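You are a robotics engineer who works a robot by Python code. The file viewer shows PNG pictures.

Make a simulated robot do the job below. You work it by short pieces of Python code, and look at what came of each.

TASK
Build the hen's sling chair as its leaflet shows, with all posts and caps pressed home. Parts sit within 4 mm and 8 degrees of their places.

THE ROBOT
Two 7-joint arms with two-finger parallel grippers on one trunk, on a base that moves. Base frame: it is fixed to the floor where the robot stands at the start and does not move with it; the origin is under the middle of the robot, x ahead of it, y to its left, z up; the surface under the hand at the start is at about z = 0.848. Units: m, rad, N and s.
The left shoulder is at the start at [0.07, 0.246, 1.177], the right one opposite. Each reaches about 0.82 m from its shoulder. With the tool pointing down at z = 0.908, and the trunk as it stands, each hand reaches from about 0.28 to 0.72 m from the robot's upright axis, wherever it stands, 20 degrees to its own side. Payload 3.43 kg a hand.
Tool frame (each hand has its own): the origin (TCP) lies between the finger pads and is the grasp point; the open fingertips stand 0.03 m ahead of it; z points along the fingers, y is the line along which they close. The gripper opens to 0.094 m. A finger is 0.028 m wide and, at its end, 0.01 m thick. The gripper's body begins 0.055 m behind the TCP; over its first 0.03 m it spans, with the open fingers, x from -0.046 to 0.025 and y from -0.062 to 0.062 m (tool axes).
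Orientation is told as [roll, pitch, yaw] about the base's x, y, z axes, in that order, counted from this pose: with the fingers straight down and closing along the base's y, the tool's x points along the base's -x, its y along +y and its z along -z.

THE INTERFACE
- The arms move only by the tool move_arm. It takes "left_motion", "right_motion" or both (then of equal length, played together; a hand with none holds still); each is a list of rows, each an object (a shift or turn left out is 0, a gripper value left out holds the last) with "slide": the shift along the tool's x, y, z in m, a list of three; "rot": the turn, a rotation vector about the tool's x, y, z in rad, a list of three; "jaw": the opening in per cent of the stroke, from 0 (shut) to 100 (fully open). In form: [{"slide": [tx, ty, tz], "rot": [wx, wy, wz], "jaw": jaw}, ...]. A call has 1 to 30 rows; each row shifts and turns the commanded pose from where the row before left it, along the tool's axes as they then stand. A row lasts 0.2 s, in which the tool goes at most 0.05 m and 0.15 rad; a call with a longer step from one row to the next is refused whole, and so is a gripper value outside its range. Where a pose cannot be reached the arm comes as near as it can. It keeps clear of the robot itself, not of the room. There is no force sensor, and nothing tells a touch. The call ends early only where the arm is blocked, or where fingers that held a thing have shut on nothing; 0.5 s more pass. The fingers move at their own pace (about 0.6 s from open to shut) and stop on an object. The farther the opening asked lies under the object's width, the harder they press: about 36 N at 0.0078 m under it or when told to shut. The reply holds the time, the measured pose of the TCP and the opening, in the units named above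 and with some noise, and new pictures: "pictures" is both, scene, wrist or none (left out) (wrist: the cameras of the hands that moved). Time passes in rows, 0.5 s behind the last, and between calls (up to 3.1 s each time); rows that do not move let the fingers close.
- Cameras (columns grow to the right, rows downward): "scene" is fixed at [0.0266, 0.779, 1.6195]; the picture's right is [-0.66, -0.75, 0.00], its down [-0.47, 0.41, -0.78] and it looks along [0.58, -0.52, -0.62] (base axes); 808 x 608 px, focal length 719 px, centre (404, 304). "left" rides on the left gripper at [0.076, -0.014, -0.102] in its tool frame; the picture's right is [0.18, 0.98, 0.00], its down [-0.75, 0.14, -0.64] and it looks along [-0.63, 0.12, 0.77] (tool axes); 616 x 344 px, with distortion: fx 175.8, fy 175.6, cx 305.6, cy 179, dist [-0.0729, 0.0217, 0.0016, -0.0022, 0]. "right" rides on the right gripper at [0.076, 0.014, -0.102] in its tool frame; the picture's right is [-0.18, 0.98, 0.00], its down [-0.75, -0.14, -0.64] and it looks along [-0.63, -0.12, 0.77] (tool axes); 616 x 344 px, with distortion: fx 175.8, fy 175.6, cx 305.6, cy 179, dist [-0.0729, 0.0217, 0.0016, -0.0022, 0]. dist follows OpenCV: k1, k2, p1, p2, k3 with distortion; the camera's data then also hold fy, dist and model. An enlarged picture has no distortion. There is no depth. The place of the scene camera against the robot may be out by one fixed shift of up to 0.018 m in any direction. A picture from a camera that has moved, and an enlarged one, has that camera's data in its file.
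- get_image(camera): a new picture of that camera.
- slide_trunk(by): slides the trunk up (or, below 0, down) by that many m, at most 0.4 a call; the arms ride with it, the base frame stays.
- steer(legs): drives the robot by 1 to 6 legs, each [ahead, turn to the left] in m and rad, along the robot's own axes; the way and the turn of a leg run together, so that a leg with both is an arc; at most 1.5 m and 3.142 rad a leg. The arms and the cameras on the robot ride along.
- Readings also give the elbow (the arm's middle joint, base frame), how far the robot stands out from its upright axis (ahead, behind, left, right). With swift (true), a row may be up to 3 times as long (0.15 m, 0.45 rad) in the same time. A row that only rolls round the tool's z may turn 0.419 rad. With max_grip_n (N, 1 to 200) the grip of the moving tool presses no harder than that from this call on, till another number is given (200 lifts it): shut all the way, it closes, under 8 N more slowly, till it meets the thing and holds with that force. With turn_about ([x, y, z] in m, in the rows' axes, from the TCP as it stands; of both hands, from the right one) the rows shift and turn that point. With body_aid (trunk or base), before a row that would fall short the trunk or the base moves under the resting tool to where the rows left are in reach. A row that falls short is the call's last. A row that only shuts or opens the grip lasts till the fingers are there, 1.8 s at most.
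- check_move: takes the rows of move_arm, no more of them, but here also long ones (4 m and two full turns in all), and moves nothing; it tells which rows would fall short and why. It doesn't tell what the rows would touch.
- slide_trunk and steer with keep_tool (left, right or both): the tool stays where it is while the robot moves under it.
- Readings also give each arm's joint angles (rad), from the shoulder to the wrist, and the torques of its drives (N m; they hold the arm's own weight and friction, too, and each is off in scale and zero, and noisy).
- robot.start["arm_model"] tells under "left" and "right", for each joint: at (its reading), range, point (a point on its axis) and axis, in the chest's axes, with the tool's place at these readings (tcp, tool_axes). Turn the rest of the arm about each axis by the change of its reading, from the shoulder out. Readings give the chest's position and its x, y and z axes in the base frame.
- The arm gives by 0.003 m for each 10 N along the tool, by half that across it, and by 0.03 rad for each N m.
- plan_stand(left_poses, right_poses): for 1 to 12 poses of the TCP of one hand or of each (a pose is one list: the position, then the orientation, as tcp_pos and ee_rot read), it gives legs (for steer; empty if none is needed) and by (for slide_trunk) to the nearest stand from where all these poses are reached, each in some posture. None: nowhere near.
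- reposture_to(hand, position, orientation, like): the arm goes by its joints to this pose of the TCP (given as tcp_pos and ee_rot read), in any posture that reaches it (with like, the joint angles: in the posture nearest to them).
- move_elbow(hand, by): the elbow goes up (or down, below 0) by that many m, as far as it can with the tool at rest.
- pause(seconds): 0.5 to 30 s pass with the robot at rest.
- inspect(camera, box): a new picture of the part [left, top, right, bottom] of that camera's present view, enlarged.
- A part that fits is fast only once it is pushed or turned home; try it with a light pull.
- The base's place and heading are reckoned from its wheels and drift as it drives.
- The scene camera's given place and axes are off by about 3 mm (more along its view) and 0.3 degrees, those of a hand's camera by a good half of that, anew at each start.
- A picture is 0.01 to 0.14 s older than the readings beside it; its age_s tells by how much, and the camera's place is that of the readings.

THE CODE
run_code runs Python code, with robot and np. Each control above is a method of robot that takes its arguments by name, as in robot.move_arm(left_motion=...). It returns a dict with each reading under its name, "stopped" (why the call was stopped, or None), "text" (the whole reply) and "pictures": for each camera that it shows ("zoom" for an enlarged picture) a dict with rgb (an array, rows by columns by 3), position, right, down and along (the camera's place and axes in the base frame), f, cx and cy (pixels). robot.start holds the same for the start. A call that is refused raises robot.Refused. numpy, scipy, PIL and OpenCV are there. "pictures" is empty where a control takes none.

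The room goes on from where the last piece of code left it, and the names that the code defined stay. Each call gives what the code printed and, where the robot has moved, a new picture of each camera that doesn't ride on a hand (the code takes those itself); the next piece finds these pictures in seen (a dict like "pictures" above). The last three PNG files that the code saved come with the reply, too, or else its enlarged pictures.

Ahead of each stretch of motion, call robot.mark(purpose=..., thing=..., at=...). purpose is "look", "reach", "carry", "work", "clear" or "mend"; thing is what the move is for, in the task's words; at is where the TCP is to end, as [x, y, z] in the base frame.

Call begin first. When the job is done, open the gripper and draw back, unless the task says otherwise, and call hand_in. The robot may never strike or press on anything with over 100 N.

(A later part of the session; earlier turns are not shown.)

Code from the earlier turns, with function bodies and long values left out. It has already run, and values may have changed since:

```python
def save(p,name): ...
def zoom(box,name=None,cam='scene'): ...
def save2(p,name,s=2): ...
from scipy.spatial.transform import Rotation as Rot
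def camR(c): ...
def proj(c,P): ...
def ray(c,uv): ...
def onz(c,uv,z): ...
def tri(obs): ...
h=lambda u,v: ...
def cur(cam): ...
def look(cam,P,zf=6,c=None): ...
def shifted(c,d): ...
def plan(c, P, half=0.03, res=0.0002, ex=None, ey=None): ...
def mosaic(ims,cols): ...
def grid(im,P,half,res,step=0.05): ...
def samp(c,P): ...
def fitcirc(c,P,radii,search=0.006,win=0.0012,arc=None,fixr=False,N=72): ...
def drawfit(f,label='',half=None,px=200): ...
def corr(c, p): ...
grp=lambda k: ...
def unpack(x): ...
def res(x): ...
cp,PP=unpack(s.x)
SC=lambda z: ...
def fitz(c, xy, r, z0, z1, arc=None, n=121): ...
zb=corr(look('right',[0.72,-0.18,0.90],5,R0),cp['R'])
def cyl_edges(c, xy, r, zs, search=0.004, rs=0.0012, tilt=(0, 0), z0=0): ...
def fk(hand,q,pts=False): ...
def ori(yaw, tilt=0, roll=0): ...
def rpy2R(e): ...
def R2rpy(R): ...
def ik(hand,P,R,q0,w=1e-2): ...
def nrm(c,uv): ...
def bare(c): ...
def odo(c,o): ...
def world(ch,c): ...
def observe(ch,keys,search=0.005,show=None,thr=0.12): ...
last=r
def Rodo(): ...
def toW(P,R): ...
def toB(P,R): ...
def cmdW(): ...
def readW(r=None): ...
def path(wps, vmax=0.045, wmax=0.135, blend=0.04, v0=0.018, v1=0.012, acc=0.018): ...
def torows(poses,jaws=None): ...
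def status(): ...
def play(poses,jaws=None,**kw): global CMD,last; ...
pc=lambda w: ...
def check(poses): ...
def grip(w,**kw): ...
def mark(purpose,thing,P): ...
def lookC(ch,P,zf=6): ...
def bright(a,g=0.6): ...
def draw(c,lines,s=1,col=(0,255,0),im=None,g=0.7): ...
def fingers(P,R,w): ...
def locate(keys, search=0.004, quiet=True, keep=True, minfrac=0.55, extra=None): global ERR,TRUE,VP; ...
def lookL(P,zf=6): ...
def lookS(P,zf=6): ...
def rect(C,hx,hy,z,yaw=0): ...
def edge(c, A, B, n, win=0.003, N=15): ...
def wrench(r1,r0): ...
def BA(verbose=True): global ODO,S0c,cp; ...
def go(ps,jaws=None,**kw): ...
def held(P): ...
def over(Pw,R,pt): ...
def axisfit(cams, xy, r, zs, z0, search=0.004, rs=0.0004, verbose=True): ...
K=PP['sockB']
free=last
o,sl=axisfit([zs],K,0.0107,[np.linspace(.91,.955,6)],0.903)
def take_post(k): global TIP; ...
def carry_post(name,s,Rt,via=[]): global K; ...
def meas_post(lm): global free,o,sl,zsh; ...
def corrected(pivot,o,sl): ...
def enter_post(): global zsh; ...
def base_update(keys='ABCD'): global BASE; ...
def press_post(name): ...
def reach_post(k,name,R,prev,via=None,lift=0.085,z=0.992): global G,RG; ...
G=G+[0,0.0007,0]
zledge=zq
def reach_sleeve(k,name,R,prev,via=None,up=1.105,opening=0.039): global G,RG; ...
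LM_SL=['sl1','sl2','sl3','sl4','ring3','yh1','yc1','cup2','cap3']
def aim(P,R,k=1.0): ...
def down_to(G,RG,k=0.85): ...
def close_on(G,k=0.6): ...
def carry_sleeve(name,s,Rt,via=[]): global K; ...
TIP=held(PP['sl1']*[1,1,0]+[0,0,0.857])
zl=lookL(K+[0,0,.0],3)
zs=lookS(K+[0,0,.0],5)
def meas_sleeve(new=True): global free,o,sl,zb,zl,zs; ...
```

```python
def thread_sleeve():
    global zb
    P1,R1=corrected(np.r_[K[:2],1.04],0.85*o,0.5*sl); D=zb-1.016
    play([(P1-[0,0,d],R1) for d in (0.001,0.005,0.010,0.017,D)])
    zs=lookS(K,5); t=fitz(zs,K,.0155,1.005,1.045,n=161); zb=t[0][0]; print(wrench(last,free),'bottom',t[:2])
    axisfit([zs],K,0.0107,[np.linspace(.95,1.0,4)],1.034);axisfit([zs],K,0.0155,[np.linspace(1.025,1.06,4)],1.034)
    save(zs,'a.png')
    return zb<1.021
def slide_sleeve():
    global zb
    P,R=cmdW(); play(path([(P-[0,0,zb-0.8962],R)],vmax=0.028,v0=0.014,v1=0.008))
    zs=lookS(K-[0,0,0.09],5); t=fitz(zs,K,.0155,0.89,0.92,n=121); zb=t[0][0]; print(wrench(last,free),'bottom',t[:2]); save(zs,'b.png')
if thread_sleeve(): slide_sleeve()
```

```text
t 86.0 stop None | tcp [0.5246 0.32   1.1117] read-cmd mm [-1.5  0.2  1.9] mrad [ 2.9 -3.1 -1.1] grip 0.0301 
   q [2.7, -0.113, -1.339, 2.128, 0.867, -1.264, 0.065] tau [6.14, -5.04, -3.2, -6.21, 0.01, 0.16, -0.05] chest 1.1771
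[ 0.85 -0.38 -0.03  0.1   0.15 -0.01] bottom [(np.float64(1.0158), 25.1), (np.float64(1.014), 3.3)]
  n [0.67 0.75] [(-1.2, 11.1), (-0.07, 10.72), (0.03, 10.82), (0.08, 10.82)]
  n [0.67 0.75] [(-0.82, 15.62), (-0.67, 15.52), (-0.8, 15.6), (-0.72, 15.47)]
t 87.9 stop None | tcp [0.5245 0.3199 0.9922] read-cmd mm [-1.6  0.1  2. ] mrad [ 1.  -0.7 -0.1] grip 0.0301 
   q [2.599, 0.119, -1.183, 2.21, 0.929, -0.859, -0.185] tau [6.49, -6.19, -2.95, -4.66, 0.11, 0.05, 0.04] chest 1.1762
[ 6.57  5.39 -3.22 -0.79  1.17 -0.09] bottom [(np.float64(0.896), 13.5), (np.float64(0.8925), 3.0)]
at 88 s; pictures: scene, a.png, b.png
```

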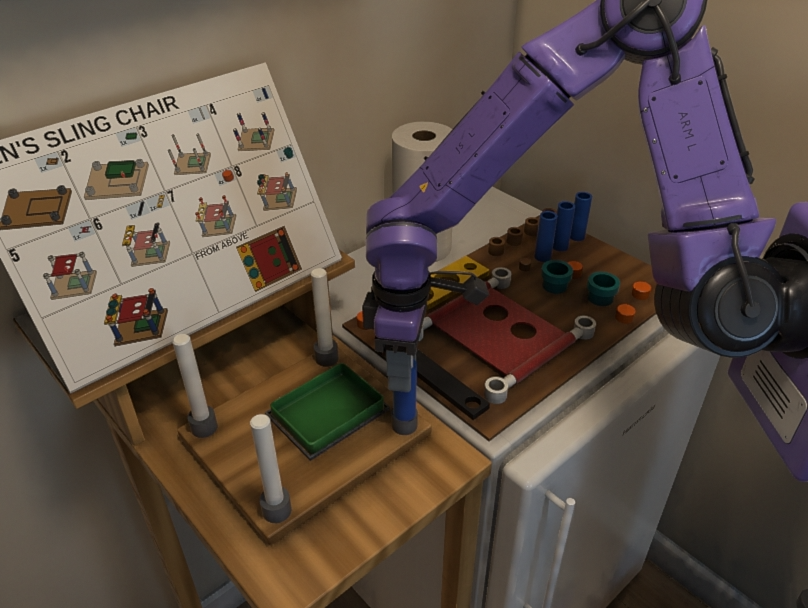

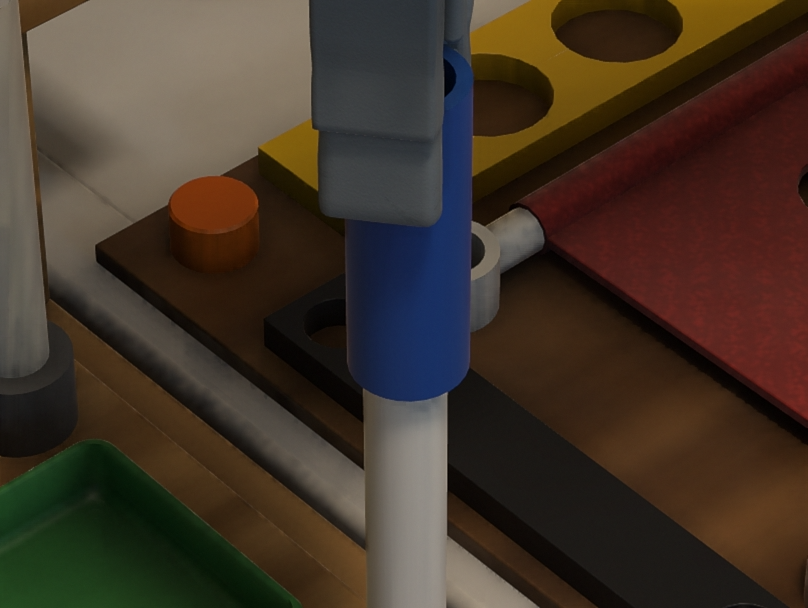

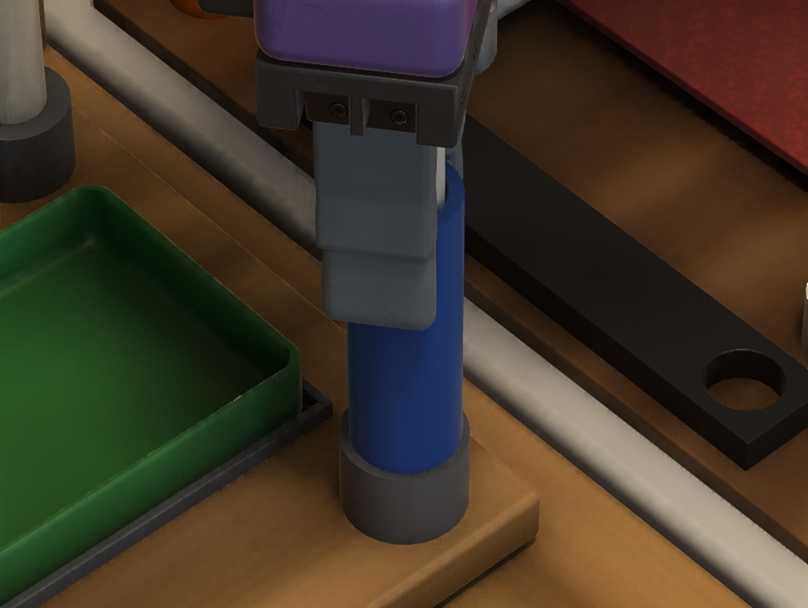

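```python
LM_SL.remove('sl1')
reach_sleeve('sl2','second sleeve',ori(0),'first sleeve',opening=0.044)
base_update()
play(down_to(G,RG,0.6))
LM_SL.remove('sl2'); locate(LM_SL)
print('off',(TRUE[1].T@(G-TRUE[0])*1e3).round(1))
save2(cur('left'),'a.png')
```

```text
t 88.4 stop None | tcp [0.5248 0.3198 0.9918] read-cmd mm [-1.3  0.   1.6] mrad [ 3.  -1.7 -0.1] grip 0.0437 
   q [2.599, 0.119, -1.183, 2.21, 0.929, -0.857, -0.185] tau [7.06, -6.35, -3.24, -4.35, 0.0, 0.03, 0.0] chest 1.1762
t 92.3 stop None | tcp [ 0.6646 -0.1554  0.9893] read-cmd mm [-1.5 -2.2  2.2] mrad [ 5.   4.  -3.8] grip 0.0387 
   q [2.246, -0.194, -0.244, 1.297, 0.693, -1.189, 0.742] tau [17.26, 1.38, -2.08, -5.98, 0.05, 0.09, -0.03] chest 1.1765
located by ['sl2', 'sl3', 'sl4', 'ring3', 'yh1', 'yc1', 'cup2', 'cap3'] res 1.3 true [ 0.6653 -0.1553  0.9901] true-cmd mm [-0.8 -2.2  3. ] mrad [ 6.   4.1 -4.7]
off [-1.1  1.5  2. ]
  A [-0.06  0.02] 0.031 71 
  B [ 2.35 -1.49] 0.134 39 REJ
  C [0.01 0.02] 0.042 71 
  D [ 0.03 -0.03] 0.044 70 
base [ 0.54  0.53 -7.  ] res 0.5
t 93.6 stop None | tcp [ 0.6652 -0.1527  0.9506] read-cmd mm [-1.7 -0.1 -0.7] mrad [-0.4  1.5  3.4] grip 0.0387 
   q [2.178, -0.188, -0.243, 1.299, 0.681, -1.096, 0.709] tau [17.47, 1.31, -2.29, -6.04, 0.0, 0.11, -0.03] chest 1.1765
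located by ['sl3', 'sl4', 'ring3', 'yh1', 'yc1', 'cup2', 'cap3'] res 1.3 true [ 0.6653 -0.1537  0.9522] true-cmd mm [-1.6 -1.1  0.9] mrad [-0.7  0.6  3.6]
off [-1.1 -0.2 -0.9]
at 94 s; pictures: scene, a.png
```

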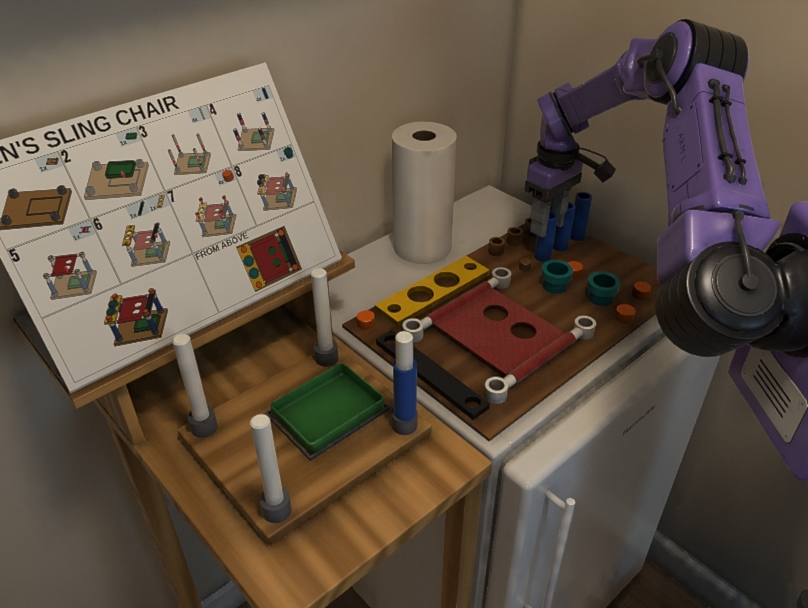

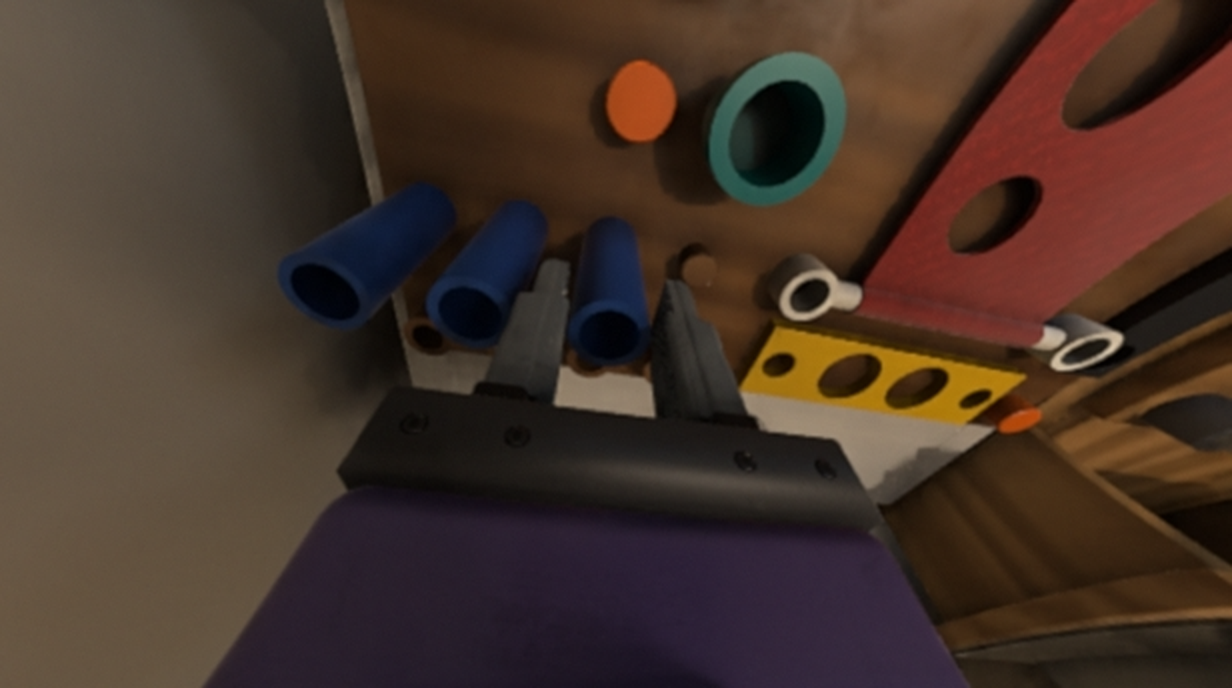

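```python
def close_on(G,k=0.6):
    P,R=cmdW(); d=TRUE[1][:,1]*(TRUE[1][:,1]@(G-TRUE[0]))*k
    if np.linalg.norm(d)>0.0005: play([(P+d,R),(P+d,R)],{1:0})
    else: grip(0)
close_on(G)
TIP=held(PP['sl2']*[1,1,0]+[0,0,0.857]); TIP[1]=0; print(TIP)
carry_sleeve('second sleeve','A',ori(48),[([0.605,0.15,1.16],ori(20),0.08)])
VP=np.zeros(6); meas_sleeve()
```

```text
t 94.2 stop None | tcp [ 0.6652 -0.1528  0.9505] read-cmd mm [-1.7 -0.2 -0.8] mrad [-0.4  1.5  3.4] grip 0.0301 
   q [2.178, -0.188, -0.243, 1.299, 0.681, -1.094, 0.709] tau [17.71, 1.41, -2.45, -6.03, -0.03, 0.1, -0.04] chest 1.1765
[-0.0009  0.      0.0952]
t 99.1 stop None | tcp [0.5247 0.5286 1.1383] read-cmd mm [ 0.  -0.   2.5] mrad [ 7.   1.8 -0.6] grip 0.0301 
   q [2.676, 0.459, -1.712, 1.513, 0.988, -1.518, 0.023] tau [2.49, -11.95, -4.25, -6.4, 0.03, 0.13, -0.04] chest 1.1753
  n [-0.85  0.53] [(0.23, 11.02), (0.43, 10.97), (0.25, 10.9), (0.43, 10.83), (0.45, 10.85), (0.48, 10.87)]
  n [0.43 0.9 ] [(-0.07, 10.67), (0.05, 10.8), (-0.05, 10.7), (0.05, 10.8), (0.05, 10.8), (0.05, 10.8)]
  n [-0.85  0.53] [(1.7, 15.5), (1.78, 15.57), (1.7, 15.55), (1.68, 15.57), (1.48, 15.47), (1.48, 15.37)]
  n [0.43 0.9 ] [(0.45, 15.59), (0.38, 15.52), (0.33, 15.52), (0.3, 15.49), (0.28, 15.52), (0.38, 15.62), (0.33, 15.62)]
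post [-0.5267  0.3358] [-2.8435  2.985 ] offset [-0.9741  0.8207] slope [ 9.7422 -8.7461]
bottom [(np.float64(1.0452), 28.5), (np.float64(1.04), 3.4)]
at 99 s; pictures: scene, a.png, b.png
```

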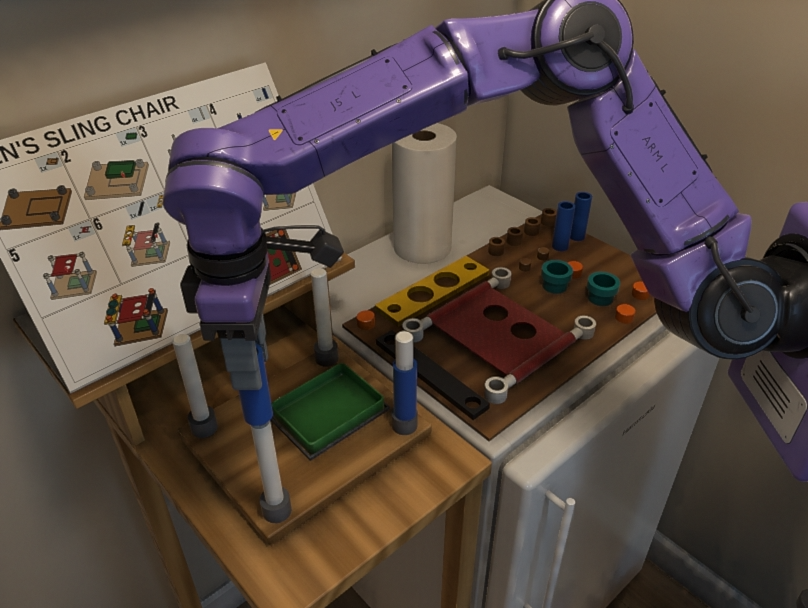

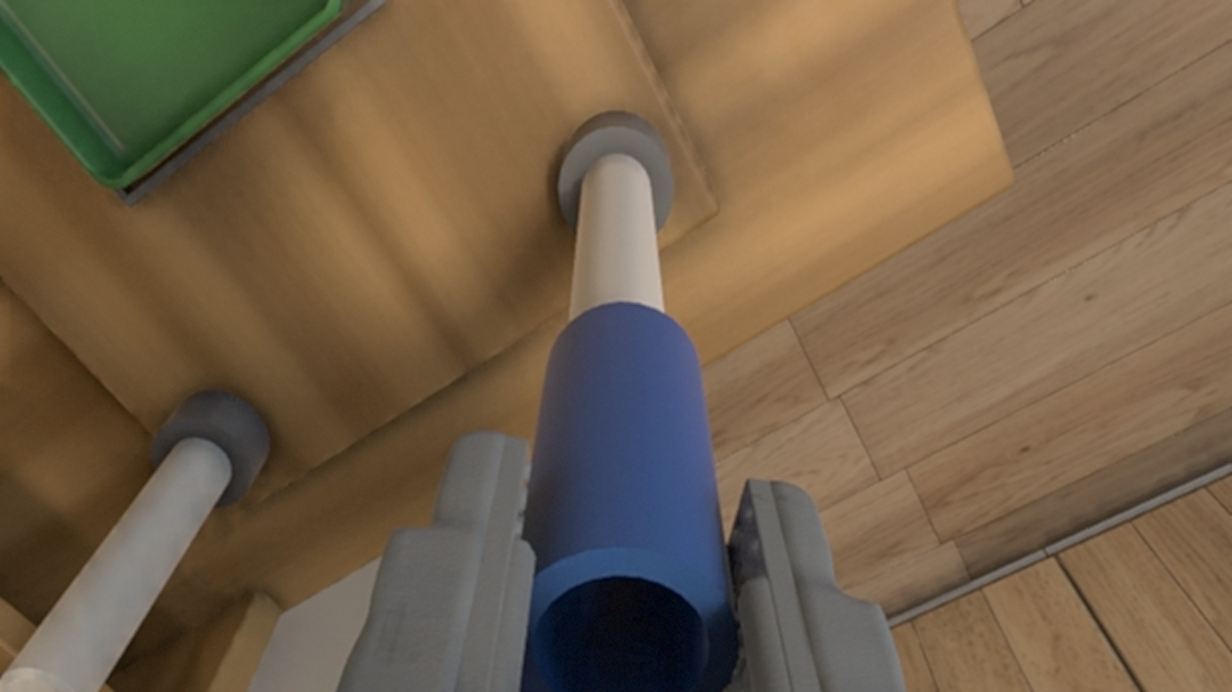

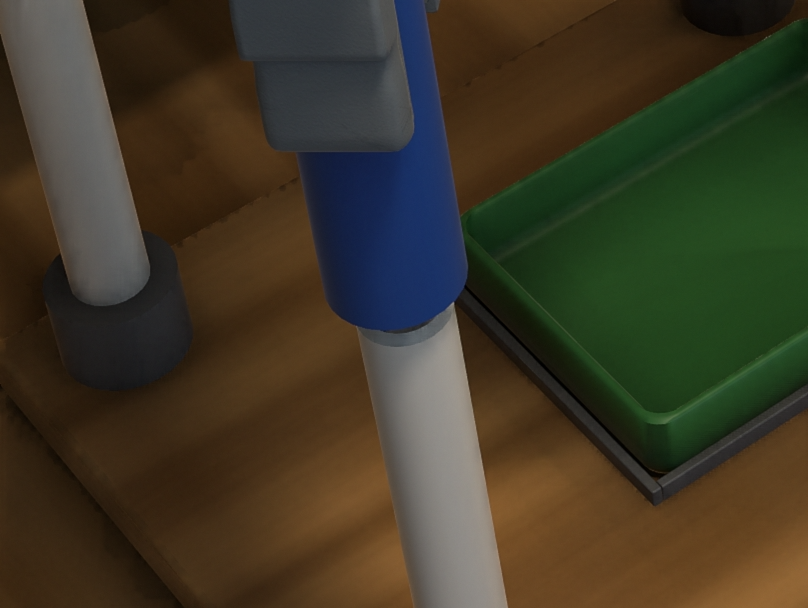

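```python
if thread_sleeve(): slide_sleeve()
```

```text
t 100.7 stop None | tcp [0.5254 0.5283 1.1077] read-cmd mm [ 0.4 -0.1  1.1] mrad [ 5.3 -0.   0.4] grip 0.0301 
   q [2.663, 0.489, -1.681, 1.553, 0.983, -1.433, -0.028] tau [2.78, -12.08, -4.17, -6.38, 0.03, 0.11, -0.04] chest 1.1753
[ 0.03  0.42 -0.1  -0.04  0.01  0.  ] bottom [(np.float64(1.015), 25.4), (np.float64(1.0132), 2.0)]
  n [0.43 0.9 ] [(-0.07, 10.67), (0.05, 10.8), (0.05, 10.8), (0.05, 10.8)]
  n [0.43 0.9 ] [(0.58, 15.47), (0.53, 15.47), (0.63, 15.57), (0.5, 15.49)]
t 102.6 stop None | tcp [0.5252 0.5288 0.9895] read-cmd mm [0.2 0.4 1.7] mrad [ 5.3 -0.   0.4] grip 0.0301 
   q [2.573, 0.66, -1.536, 1.628, 0.998, -1.122, -0.211] tau [3.13, -13.07, -4.53, -5.44, -0.02, 0.13, -0.02] chest 1.1753
[ 3.68  5.49 -2.22 -1.02  0.64 -0.02] bottom [(np.float64(0.8958), 7.3), (np.float64(0.8952), 6.8)]
at 103 s; pictures: scene, a.png, b.png
```

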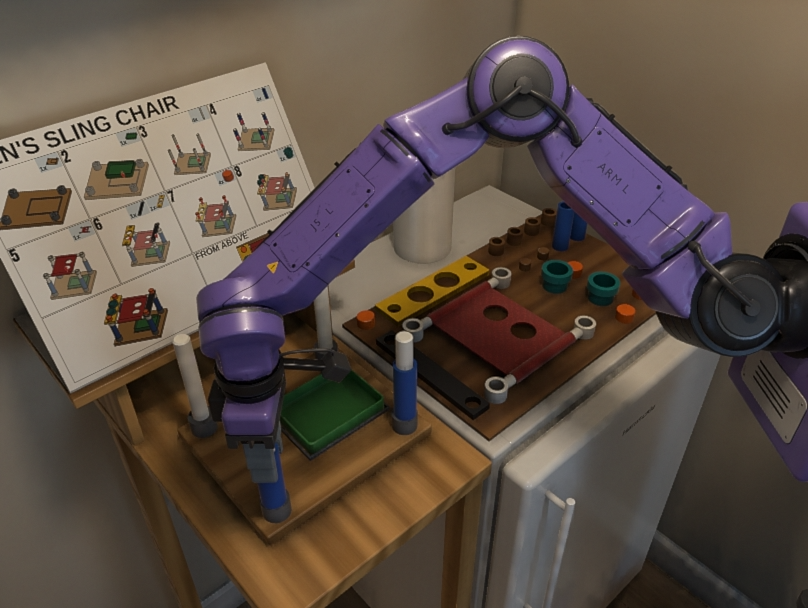

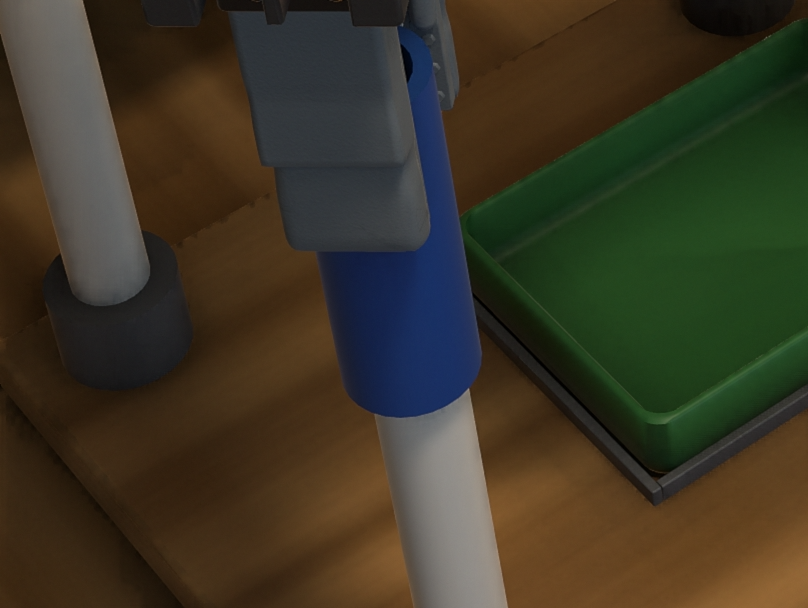

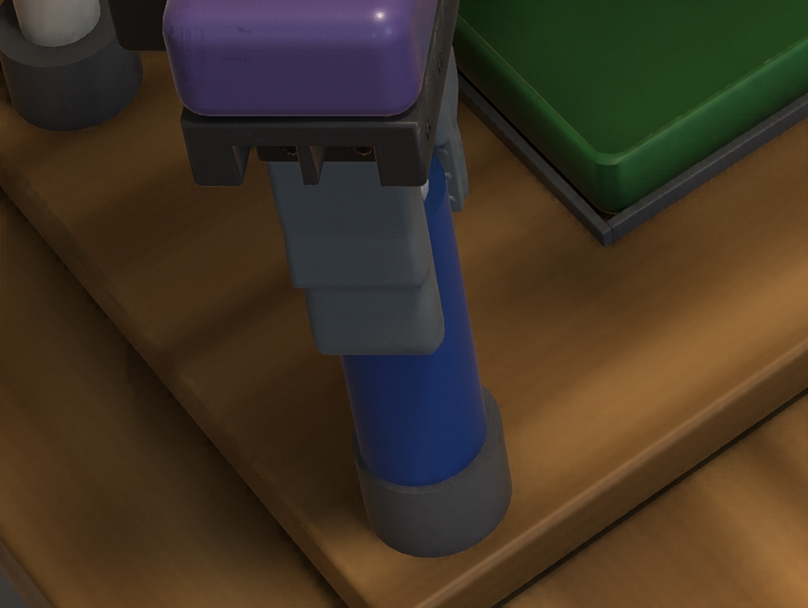

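```python
reach_sleeve('sl3','third sleeve',ori(-5,8),'second sleeve',opening=0.044,via=[([0.60,0.27,1.105],ori(28,3),0.08)])
base_update('CD')
play(down_to(G,RG,0.6))
LM_SL.remove('sl3'); locate(LM_SL)
print('off',(TRUE[1].T@(G-TRUE[0])*1e3).round(1))
save2(cur('left'),'a.png')
```

```text
t 103.2 stop None | tcp [0.5252 0.5286 0.9891] read-cmd mm [0.2 0.2 1.3] mrad [ 6.8 -1.4  0.4] grip 0.0444 
   q [2.573, 0.66, -1.534, 1.63, 0.998, -1.121, -0.213] tau [2.74, -12.23, -4.39, -5.33, 0.02, 0.1, 0.03] chest 1.1753
t 108.4 stop None | tcp [ 0.6627 -0.2057  0.9862] read-cmd mm [-1.1 -1.6 -0.7] mrad [0.1 1.6 1.4] grip 0.0391 
   q [2.236, -0.223, -0.126, 1.244, 0.475, -1.044, 0.82] tau [17.47, 1.39, -1.98, -7.02, 0.0, 0.21, -0.03] chest 1.1749
located by ['sl3', 'sl4', 'ring3', 'yh1', 'yc1', 'cup2', 'cap3'] res 1.0 true [ 0.6625 -0.2057  0.9865] true-cmd mm [-1.3 -1.7 -0.5] mrad [1.6 2.3 1.5]
off [-1.7  1.1 -1.2]
  C [0.02 0.01] 0.039 71 
  D [ 0.03 -0.04] 0.041 70 
base [ 0.56  0.53 -7.08] res 0.3
t 109.6 stop None | tcp [ 0.6643 -0.2036  0.9528] read-cmd mm [-0.6  0.1 -0.4] mrad [1.1 3.  3.3] grip 0.0391 
   q [2.169, -0.222, -0.133, 1.239, 0.459, -0.972, 0.796] tau [18.44, 1.33, -1.59, -6.25, -0.1, 0.2, -0.01] chest 1.1749
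located by ['sl4', 'ring3', 'yh1', 'cup2', 'cap3'] res 1.0 true [ 0.665  -0.2044  0.9534] true-cmd mm [ 0.1 -0.7  0.2] mrad [1.1 2.6 2.8]
off [ 0.9 -0.4  0.3]
at 110 s; pictures: scene, a.png
```

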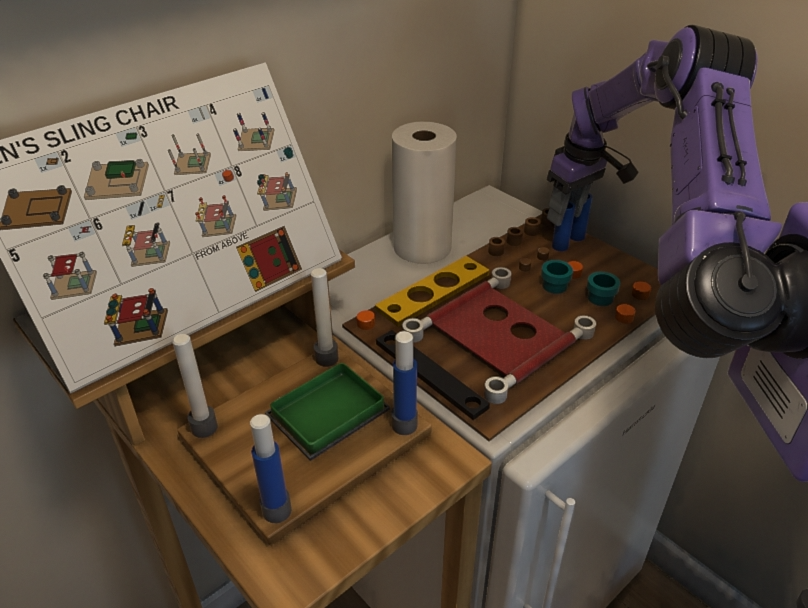

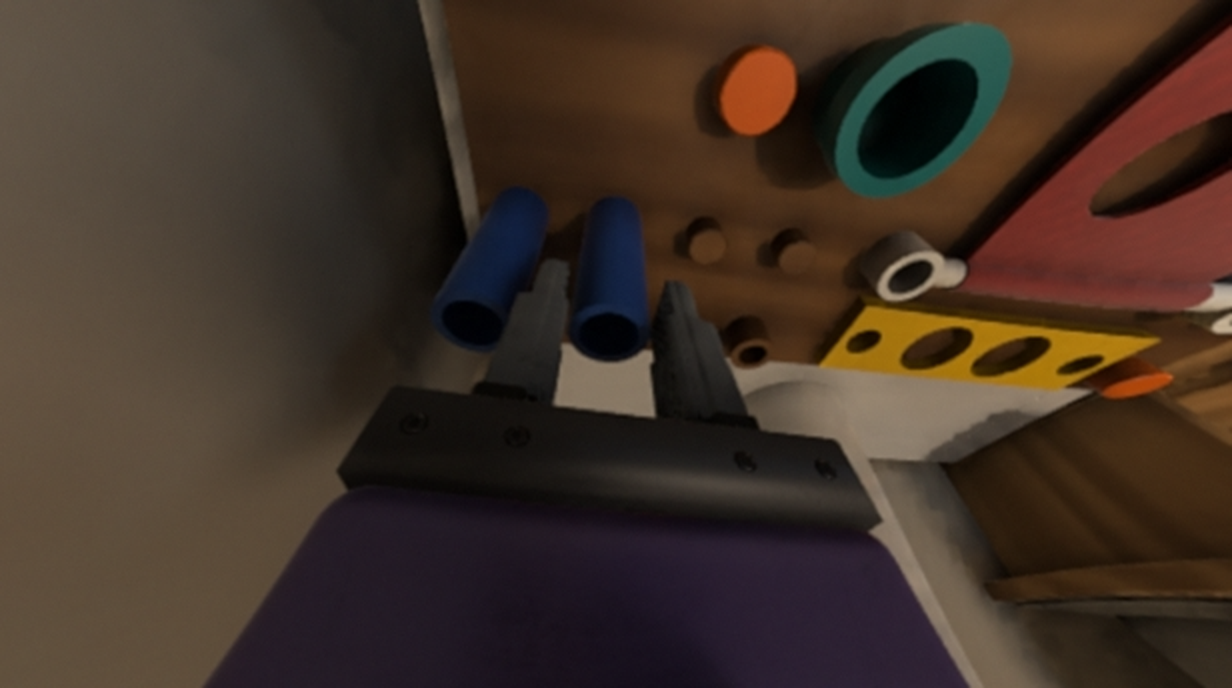

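```python
close_on(G)
TIP=held(PP['sl3']*[1,1,0]+[0,0,0.857]); TIP[1]=0; print(TIP)
carry_sleeve('third sleeve','C',ori(27,8),[([0.69,0.13,1.155],ori(15,8),0.08)])
VP=np.zeros(6); meas_sleeve()
```

```text
t 110.2 stop None | tcp [ 0.6642 -0.2037  0.9526] read-cmd mm [-0.7  0.  -0.6] mrad [ 2.2  3.9 -4.5] grip 0.0298 
   q [2.169, -0.22, -0.129, 1.241, 0.457, -0.969, 0.787] tau [18.18, 2.38, -1.46, -6.26, -0.05, 0.13, -0.05] chest 1.1749
[0.0119 0.     0.0956]
t 114.3 stop None | tcp [0.7032 0.3157 1.1381] read-cmd mm [ 0.9 -0.8  1.1] mrad [ 4.6 -2.6 -1.6] grip 0.0298 
   q [2.733, 0.255, -1.007, 1.527, 0.565, -1.234, 0.342] tau [8.8, -9.38, -1.35, -7.62, 0.04, 0.12, 0.04] chest 1.1762
  n [-0.6  0.8] [(-0.42, 11.0), (-0.37, 10.8), (-0.3, 10.93), (-0.32, 10.8), (-0.22, 10.9), (-0.4, 10.93)]
  n [0.55 0.83] [(0.03, 10.82), (0.03, 10.82), (0.05, 10.8), (0.03, 10.82), (0.05, 10.85), (0.05, 10.85)]
  n [-0.6  0.8] [(-1.07, 15.31), (-1.07, 15.36), (-1.05, 15.38), (-0.37, 15.11), (-0.47, 15.11), (-0.95, 15.43)]
  n [0.55 0.83] [(1.1, 15.4), (1.05, 15.4), (1.03, 15.42), (1.0, 15.4), (0.95, 15.4), (0.9, 15.4), (0.88, 15.42)]
post [ 0.2212 -0.0823] [-1.5865  1.4486] offset [1.7635 0.1444] slope [-7.3517 -2.7387]
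bottom [(np.float64(1.0432), 27.5), (np.float64(1.0387), 14.9)]
at 114 s; pictures: scene, a.png, b.png
```

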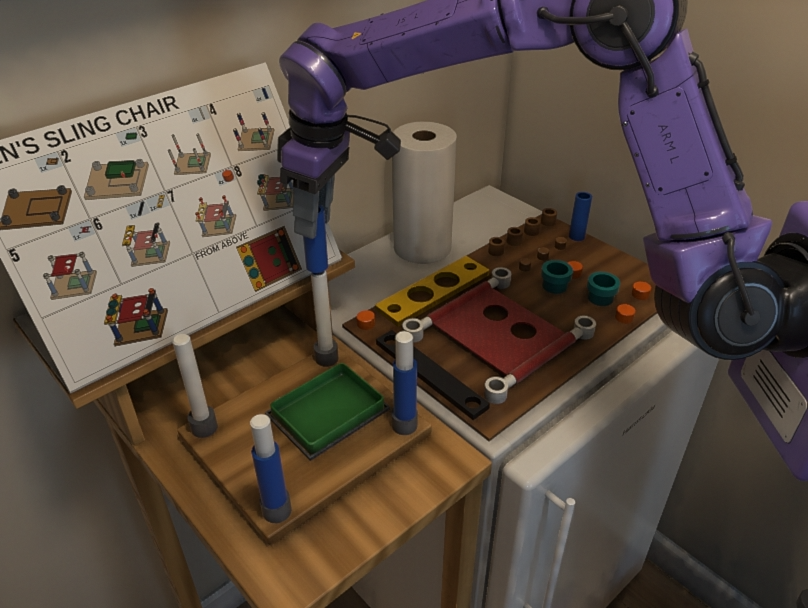

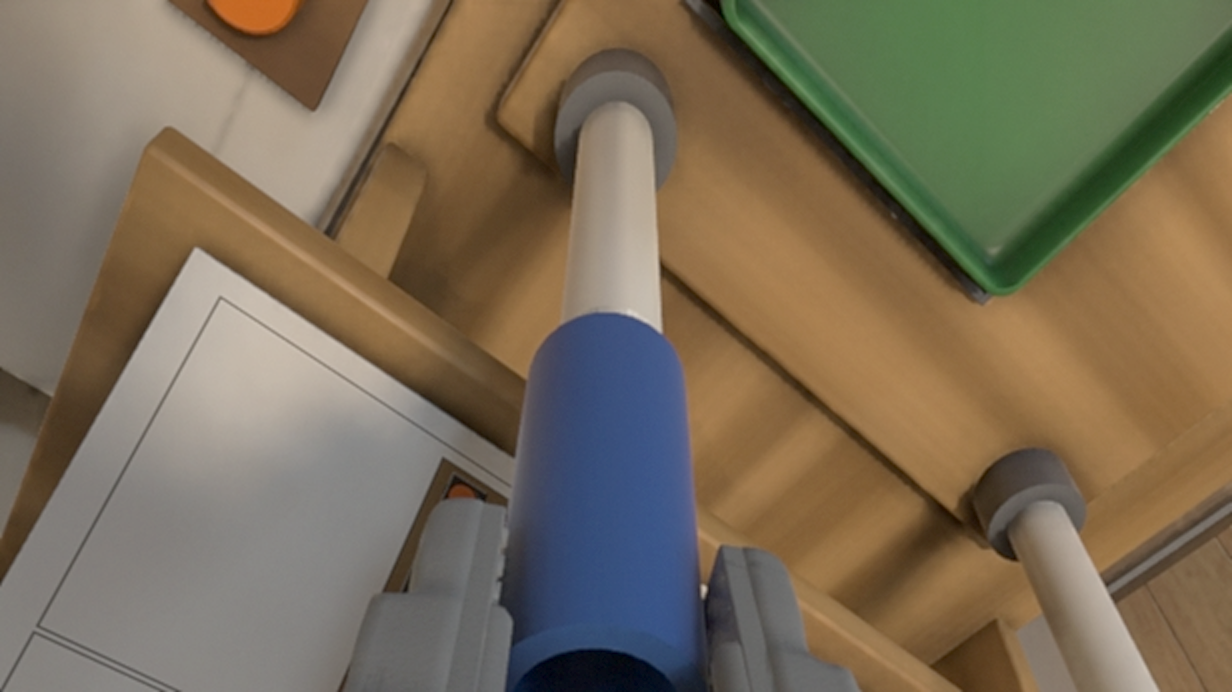

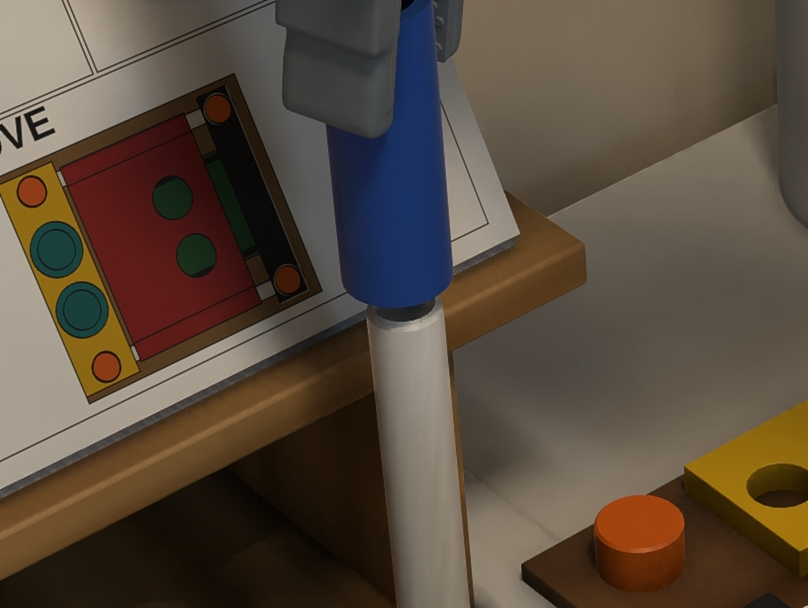

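```python
LEDGE_T,e1=tri([(zs,(584,245)),(zl,h(147,148))]); LEDGE_B,e2=tri([(zs,(586,282)),(zl,h(168,126))]); LEAF,e3=tri([(zs,(520,235)),(zl,h(197,248))])
print(LEDGE_T,e1,LEDGE_B,e2,LEAF,e3)
assert LEDGE_T[0]>0.743
if thread_sleeve(): slide_sleeve()
```

```text
[0.7453 0.2222 0.9873] [0.0001 0.0001] [0.7448 0.2223 0.9736] [0.0001 0.0001] [0.755  0.2389 0.9939] [0. 0.]
t 115.8 stop None | tcp [0.7009 0.3168 1.1103] read-cmd mm [-0.3  0.2  0.5] mrad [ 3.3 -5.3 -1.9] grip 0.0298 
   q [2.714, 0.274, -0.995, 1.573, 0.552, -1.148, 0.302] tau [9.32, -9.82, -1.56, -6.99, -0.06, 0.24, -0.07] chest 1.1762
[ 4.45  0.95  0.4  -0.33  1.    0.14] bottom [(np.float64(1.0155), 25.0), (np.float64(1.0135), 3.0)]
  n [0.55 0.83] [(0.03, 10.82), (0.05, 10.8), (0.05, 10.8), (0.05, 10.85)]
  n [0.55 0.83] [(0.7, 15.7), (0.68, 15.37), (0.6, 15.45), (0.55, 15.45)]
t 117.7 stop None | tcp [0.7005 0.3165 0.9912] read-cmd mm [-0.7 -0.1  0.7] mrad [ 4.6 -3.6 -2.7] grip 0.0298 
   q [2.564, 0.421, -0.895, 1.648, 0.506, -0.819, 0.166] tau [9.38, -8.95, -1.44, -6.36, -0.03, 0.18, -0.04] chest 1.1762
[ 5.03  0.97  0.6  -0.2   1.04  0.13] bottom [(np.float64(0.895), 19.5), (np.float64(0.8932), 9.1)]
at 118 s; pictures: scene, a.png, b.png
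```

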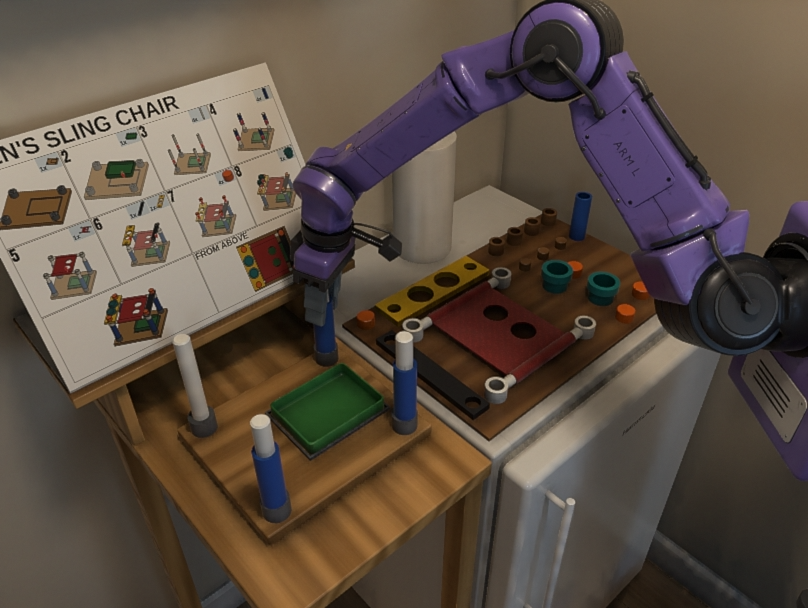

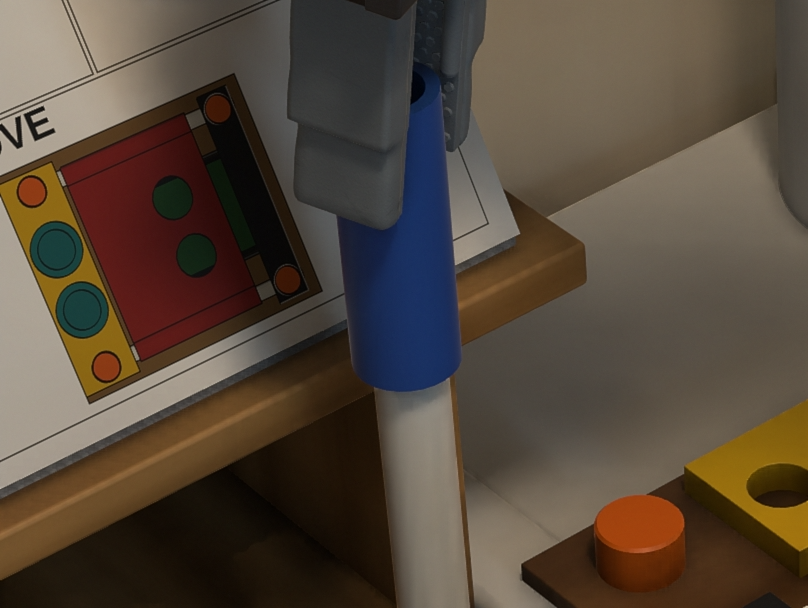

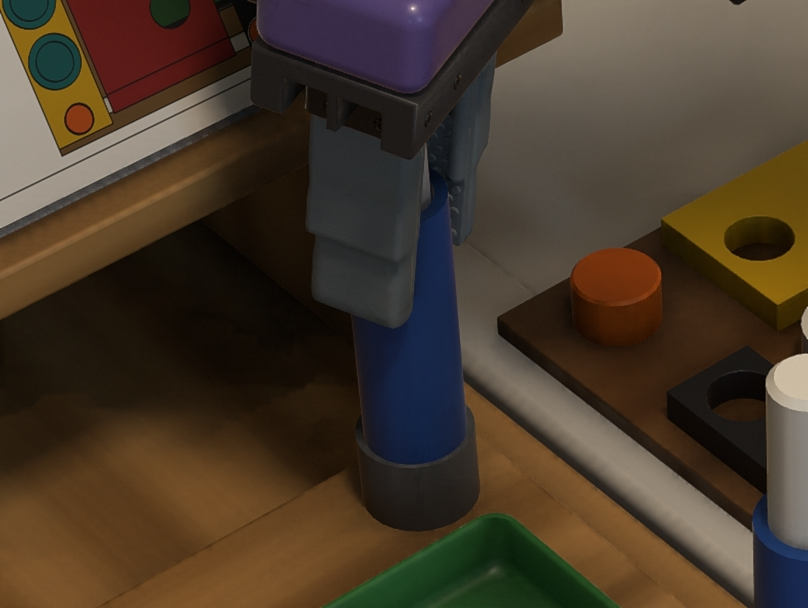

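```python
reach_sleeve('sl4','fourth sleeve',ori(-25,14),'third sleeve',opening=0.042)
base_update('D')
play(down_to(G,RG,0.6))
locate(LM_SL)
print('off',(TRUE[1].T@(G-TRUE[0])*1e3).round(1))
save2(cur('left'),'a.png')
```

```text
t 118.5 stop None | tcp [0.7002 0.3163 0.9914] read-cmd mm [-1.  -0.3  0.9] mrad [ 4.6 -3.6 -2.7] grip 0.0416 
   q [2.564, 0.421, -0.895, 1.649, 0.506, -0.819, 0.166] tau [10.45, -9.6, -1.69, -6.37, 0.03, 0.09, 0.02] chest 1.1762
t 122.8 stop None | tcp [ 0.6635 -0.2549  0.9856] read-cmd mm [ 0.8 -1.2 -1. ] mrad [4. 4. 3.] grip 0.0388 
   q [2.201, -0.222, -0.033, 1.176, 0.339, -0.925, 0.559] tau [18.37, 2.94, -1.23, -6.89, -0.05, 0.31, -0.06] chest 1.1757
located by ['sl4', 'ring3', 'yh1'] res 0.7 true [ 0.6632 -0.2556  0.9858] true-cmd mm [ 0.5 -1.8 -0.9] mrad [6.4 2.7 4.1]
off [ 0.2  1.  -1.9]
  D [ 0.   -0.03] 0.04 70 
base [ 0.56  0.5  -7.15] res 0.0
t 124.2 stop None | tcp [ 0.661  -0.2529  0.9517] read-cmd mm [-1.8  0.4 -1.4] mrad [ 3.6 -1.2 -0.8] grip 0.0388 
   q [2.142, -0.227, -0.04, 1.182, 0.319, -0.843, 0.532] tau [17.88, 2.81, -1.1, -6.72, -0.03, 0.33, -0.05] chest 1.1757
located by ['sl4', 'ring3', 'yh1'] res 0.5 true [ 0.6613 -0.253   0.9517] true-cmd mm [-1.4  0.3 -1.4] mrad [ 4.4 -1.4  0.6]
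off [-2.3 -0.6 -0.4]
at 124 s; pictures: scene, a.png
```

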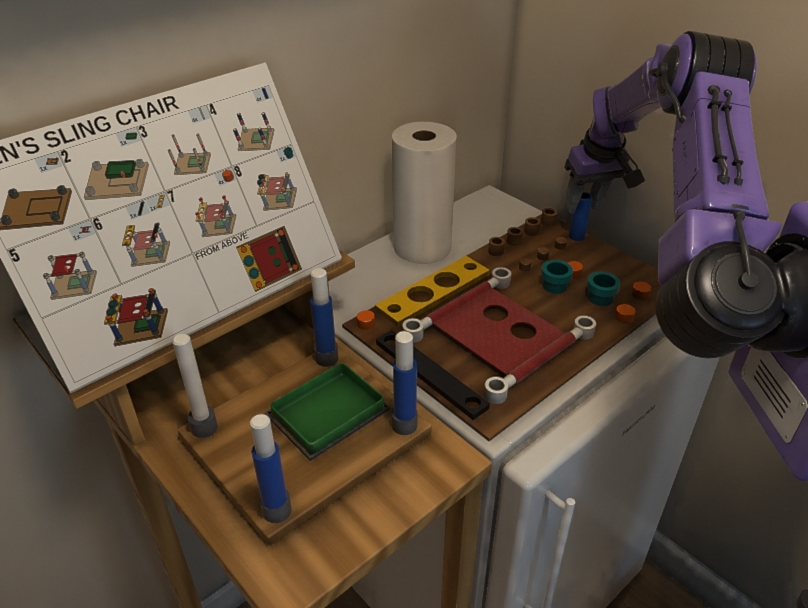

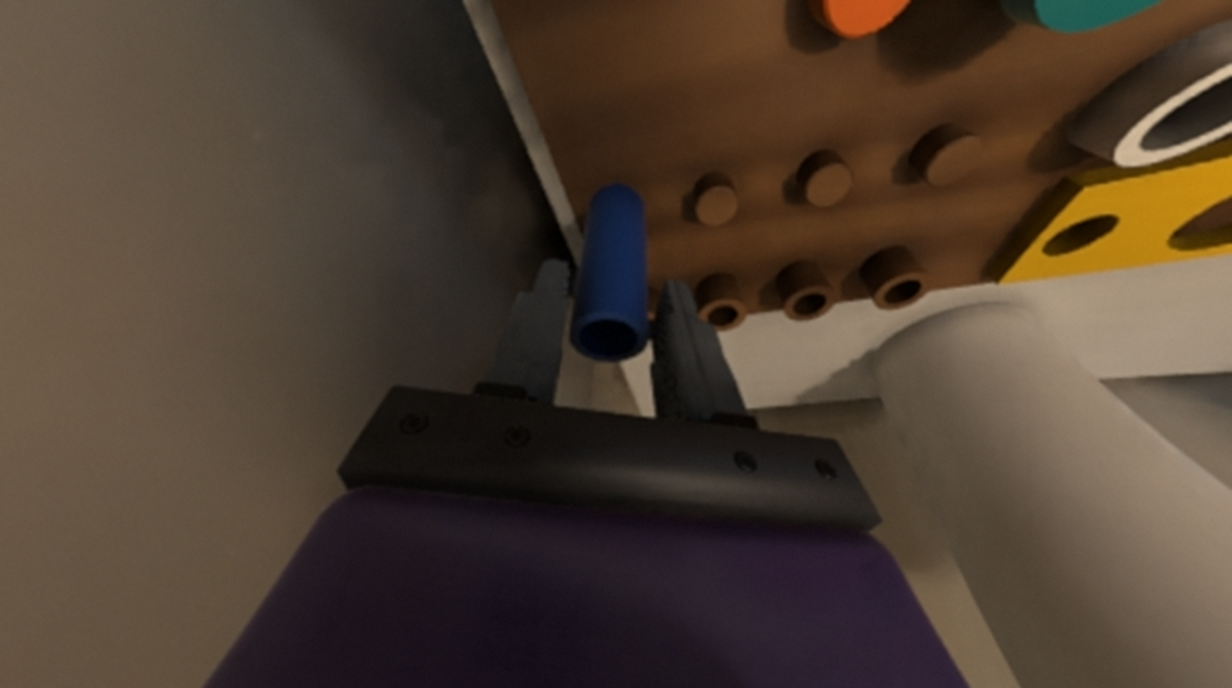

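```python
close_on(G)
TIP=held(PP['sl4']*[1,1,0]+[0,0,0.857]); TIP[1]=0; print(TIP)
carry_sleeve('fourth sleeve','D',ori(33,14),[([0.665,0.13,1.16],ori(5,14),0.08)])
VP=np.zeros(6); meas_sleeve()
```

```text
t 124.7 stop None | tcp [ 0.6611 -0.2529  0.9515] read-cmd mm [-1.7  0.4 -1.6] mrad [ 3.6 -1.2 -0.8] grip 0.028 
   q [2.142, -0.227, -0.04, 1.18, 0.319, -0.843, 0.532] tau [18.13, 2.45, -1.04, -6.9, -0.02, 0.17, -0.02] chest 1.1757
[0.0173 0.     0.0933]
t 129.8 stop None | tcp [0.7014 0.5246 1.1362] read-cmd mm [0.7 0.3 0.9] mrad [ 6.9  0.1 -0.3] grip 0.028 
   q [2.723, 0.661, -1.323, 1.072, 0.684, -1.304, 0.122] tau [5.28, -15.43, -1.25, -7.4, -0.01, 0.33, -0.06] chest 1.1759
  n [-0.65  0.76] [(0.7, 11.04), (0.73, 10.97), (0.75, 10.94), (0.7, 10.99), (0.73, 10.97), (0.7, 10.99)]
  n [0.33 0.94] [(0.0, 10.8), (0.03, 10.82), (0.05, 10.85), (0.05, 10.85), (0.08, 10.82), (0.1, 10.8)]
  n [-0.65  0.76] [(2.25, 15.73), (2.18, 15.81), (2.63, 15.31), (2.5, 15.34), (1.95, 15.88), (2.03, 15.81)]
  n [0.33 0.94] [(0.88, 15.37), (1.2, 15.7), (1.03, 15.57), (1.0, 15.55), (0.98, 15.57), (0.95, 15.55), (0.93, 15.52)]
post [-0.6814  0.3524] [1.2165 0.8808] offset [-0.8826  1.3526] slope [ 3.1066 -6.1684]
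bottom [(np.float64(1.0428), 25.6), (np.float64(1.0422), 16.4)]
at 130 s; pictures: scene, a.png, b.png
```

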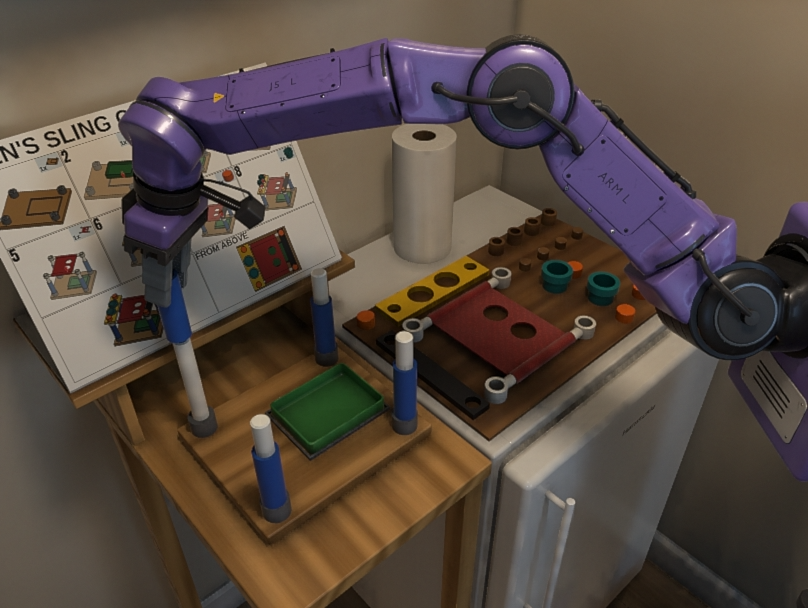

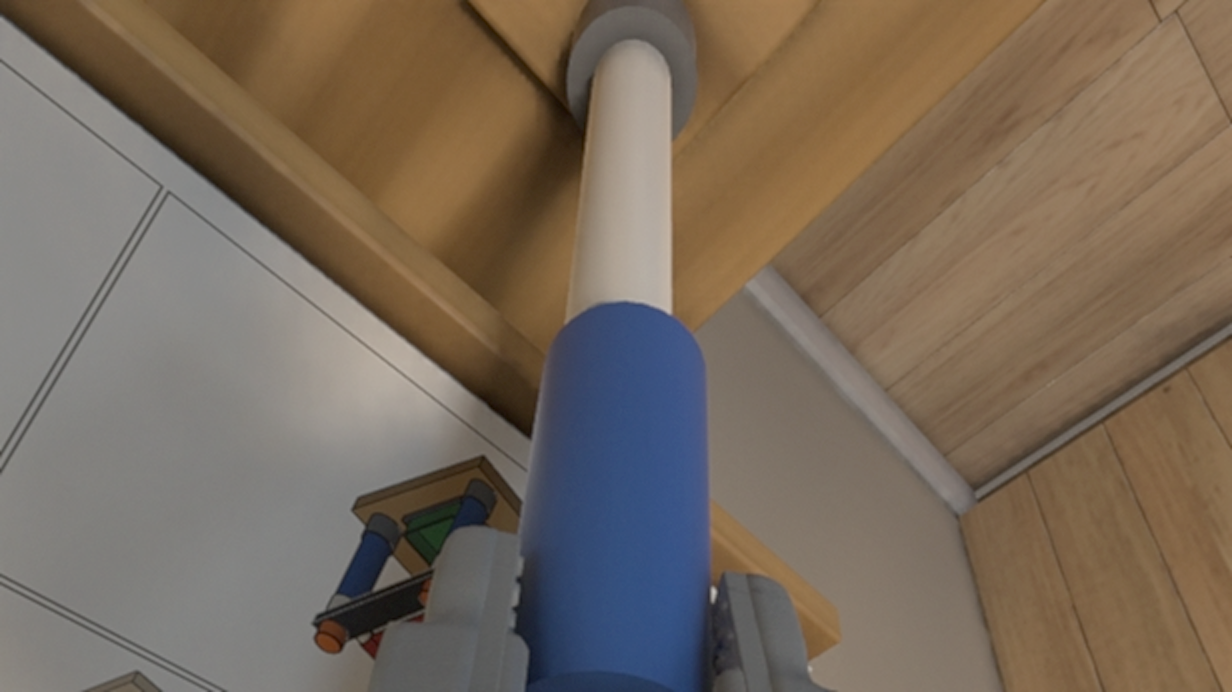

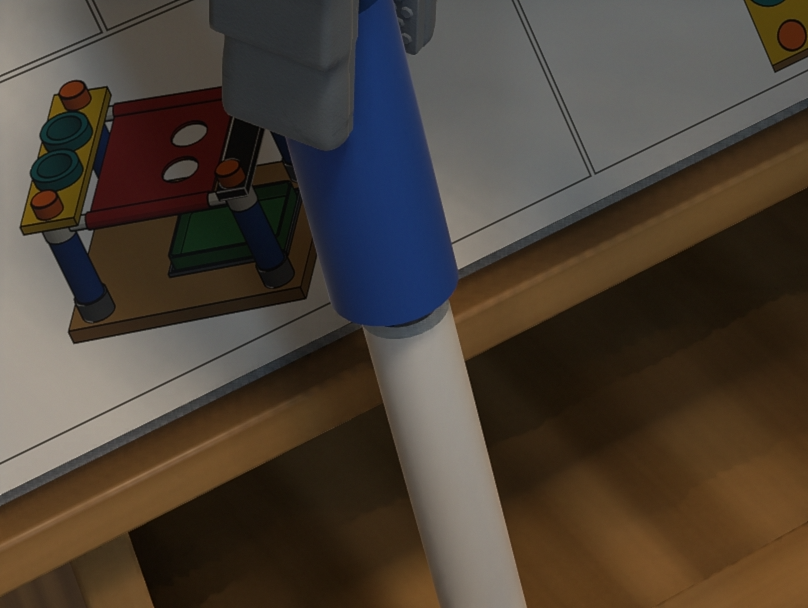

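```python
if thread_sleeve(): slide_sleeve()
```

```text
t 131.3 stop None | tcp [0.7017 0.5235 1.1081] read-cmd mm [ 0.4  0.  -0.4] mrad [ 2.9 -1.7 -0.3] grip 0.028 
   q [2.686, 0.672, -1.314, 1.122, 0.71, -1.229, 0.065] tau [5.77, -15.26, -1.72, -7.64, 0.02, 0.26, 0.01] chest 1.1754
[-0.02 -1.74 -1.12  0.45 -0.12  0.01] bottom [(np.float64(1.0138), 25.3), (np.float64(1.0078), 3.0)]
  n [0.33 0.94] [(0.0, 10.8), (0.03, 10.82), (0.05, 10.85), (0.05, 10.85)]
  n [0.33 0.94] [(-0.67, 15.52), (-1.1, 15.4), (-1.0, 15.3), (-0.67, 15.62)]
t 133.2 stop None | tcp [0.7009 0.5233 0.9915] read-cmd mm [-0.4 -0.1  0.6] mrad [3.4 1.  0.2] grip 0.028 
   q [2.569, 0.812, -1.187, 1.197, 0.66, -0.939, -0.068] tau [5.56, -13.99, -1.71, -7.08, 0.11, 0.35, -0.04] chest 1.1754
[ 0.24 -2.73  1.42  0.59  0.21  0.13] bottom [(np.float64(0.897), 14.2), (np.float64(0.8958), 13.8)]
at 133 s; pictures: scene, a.png, b.png
```

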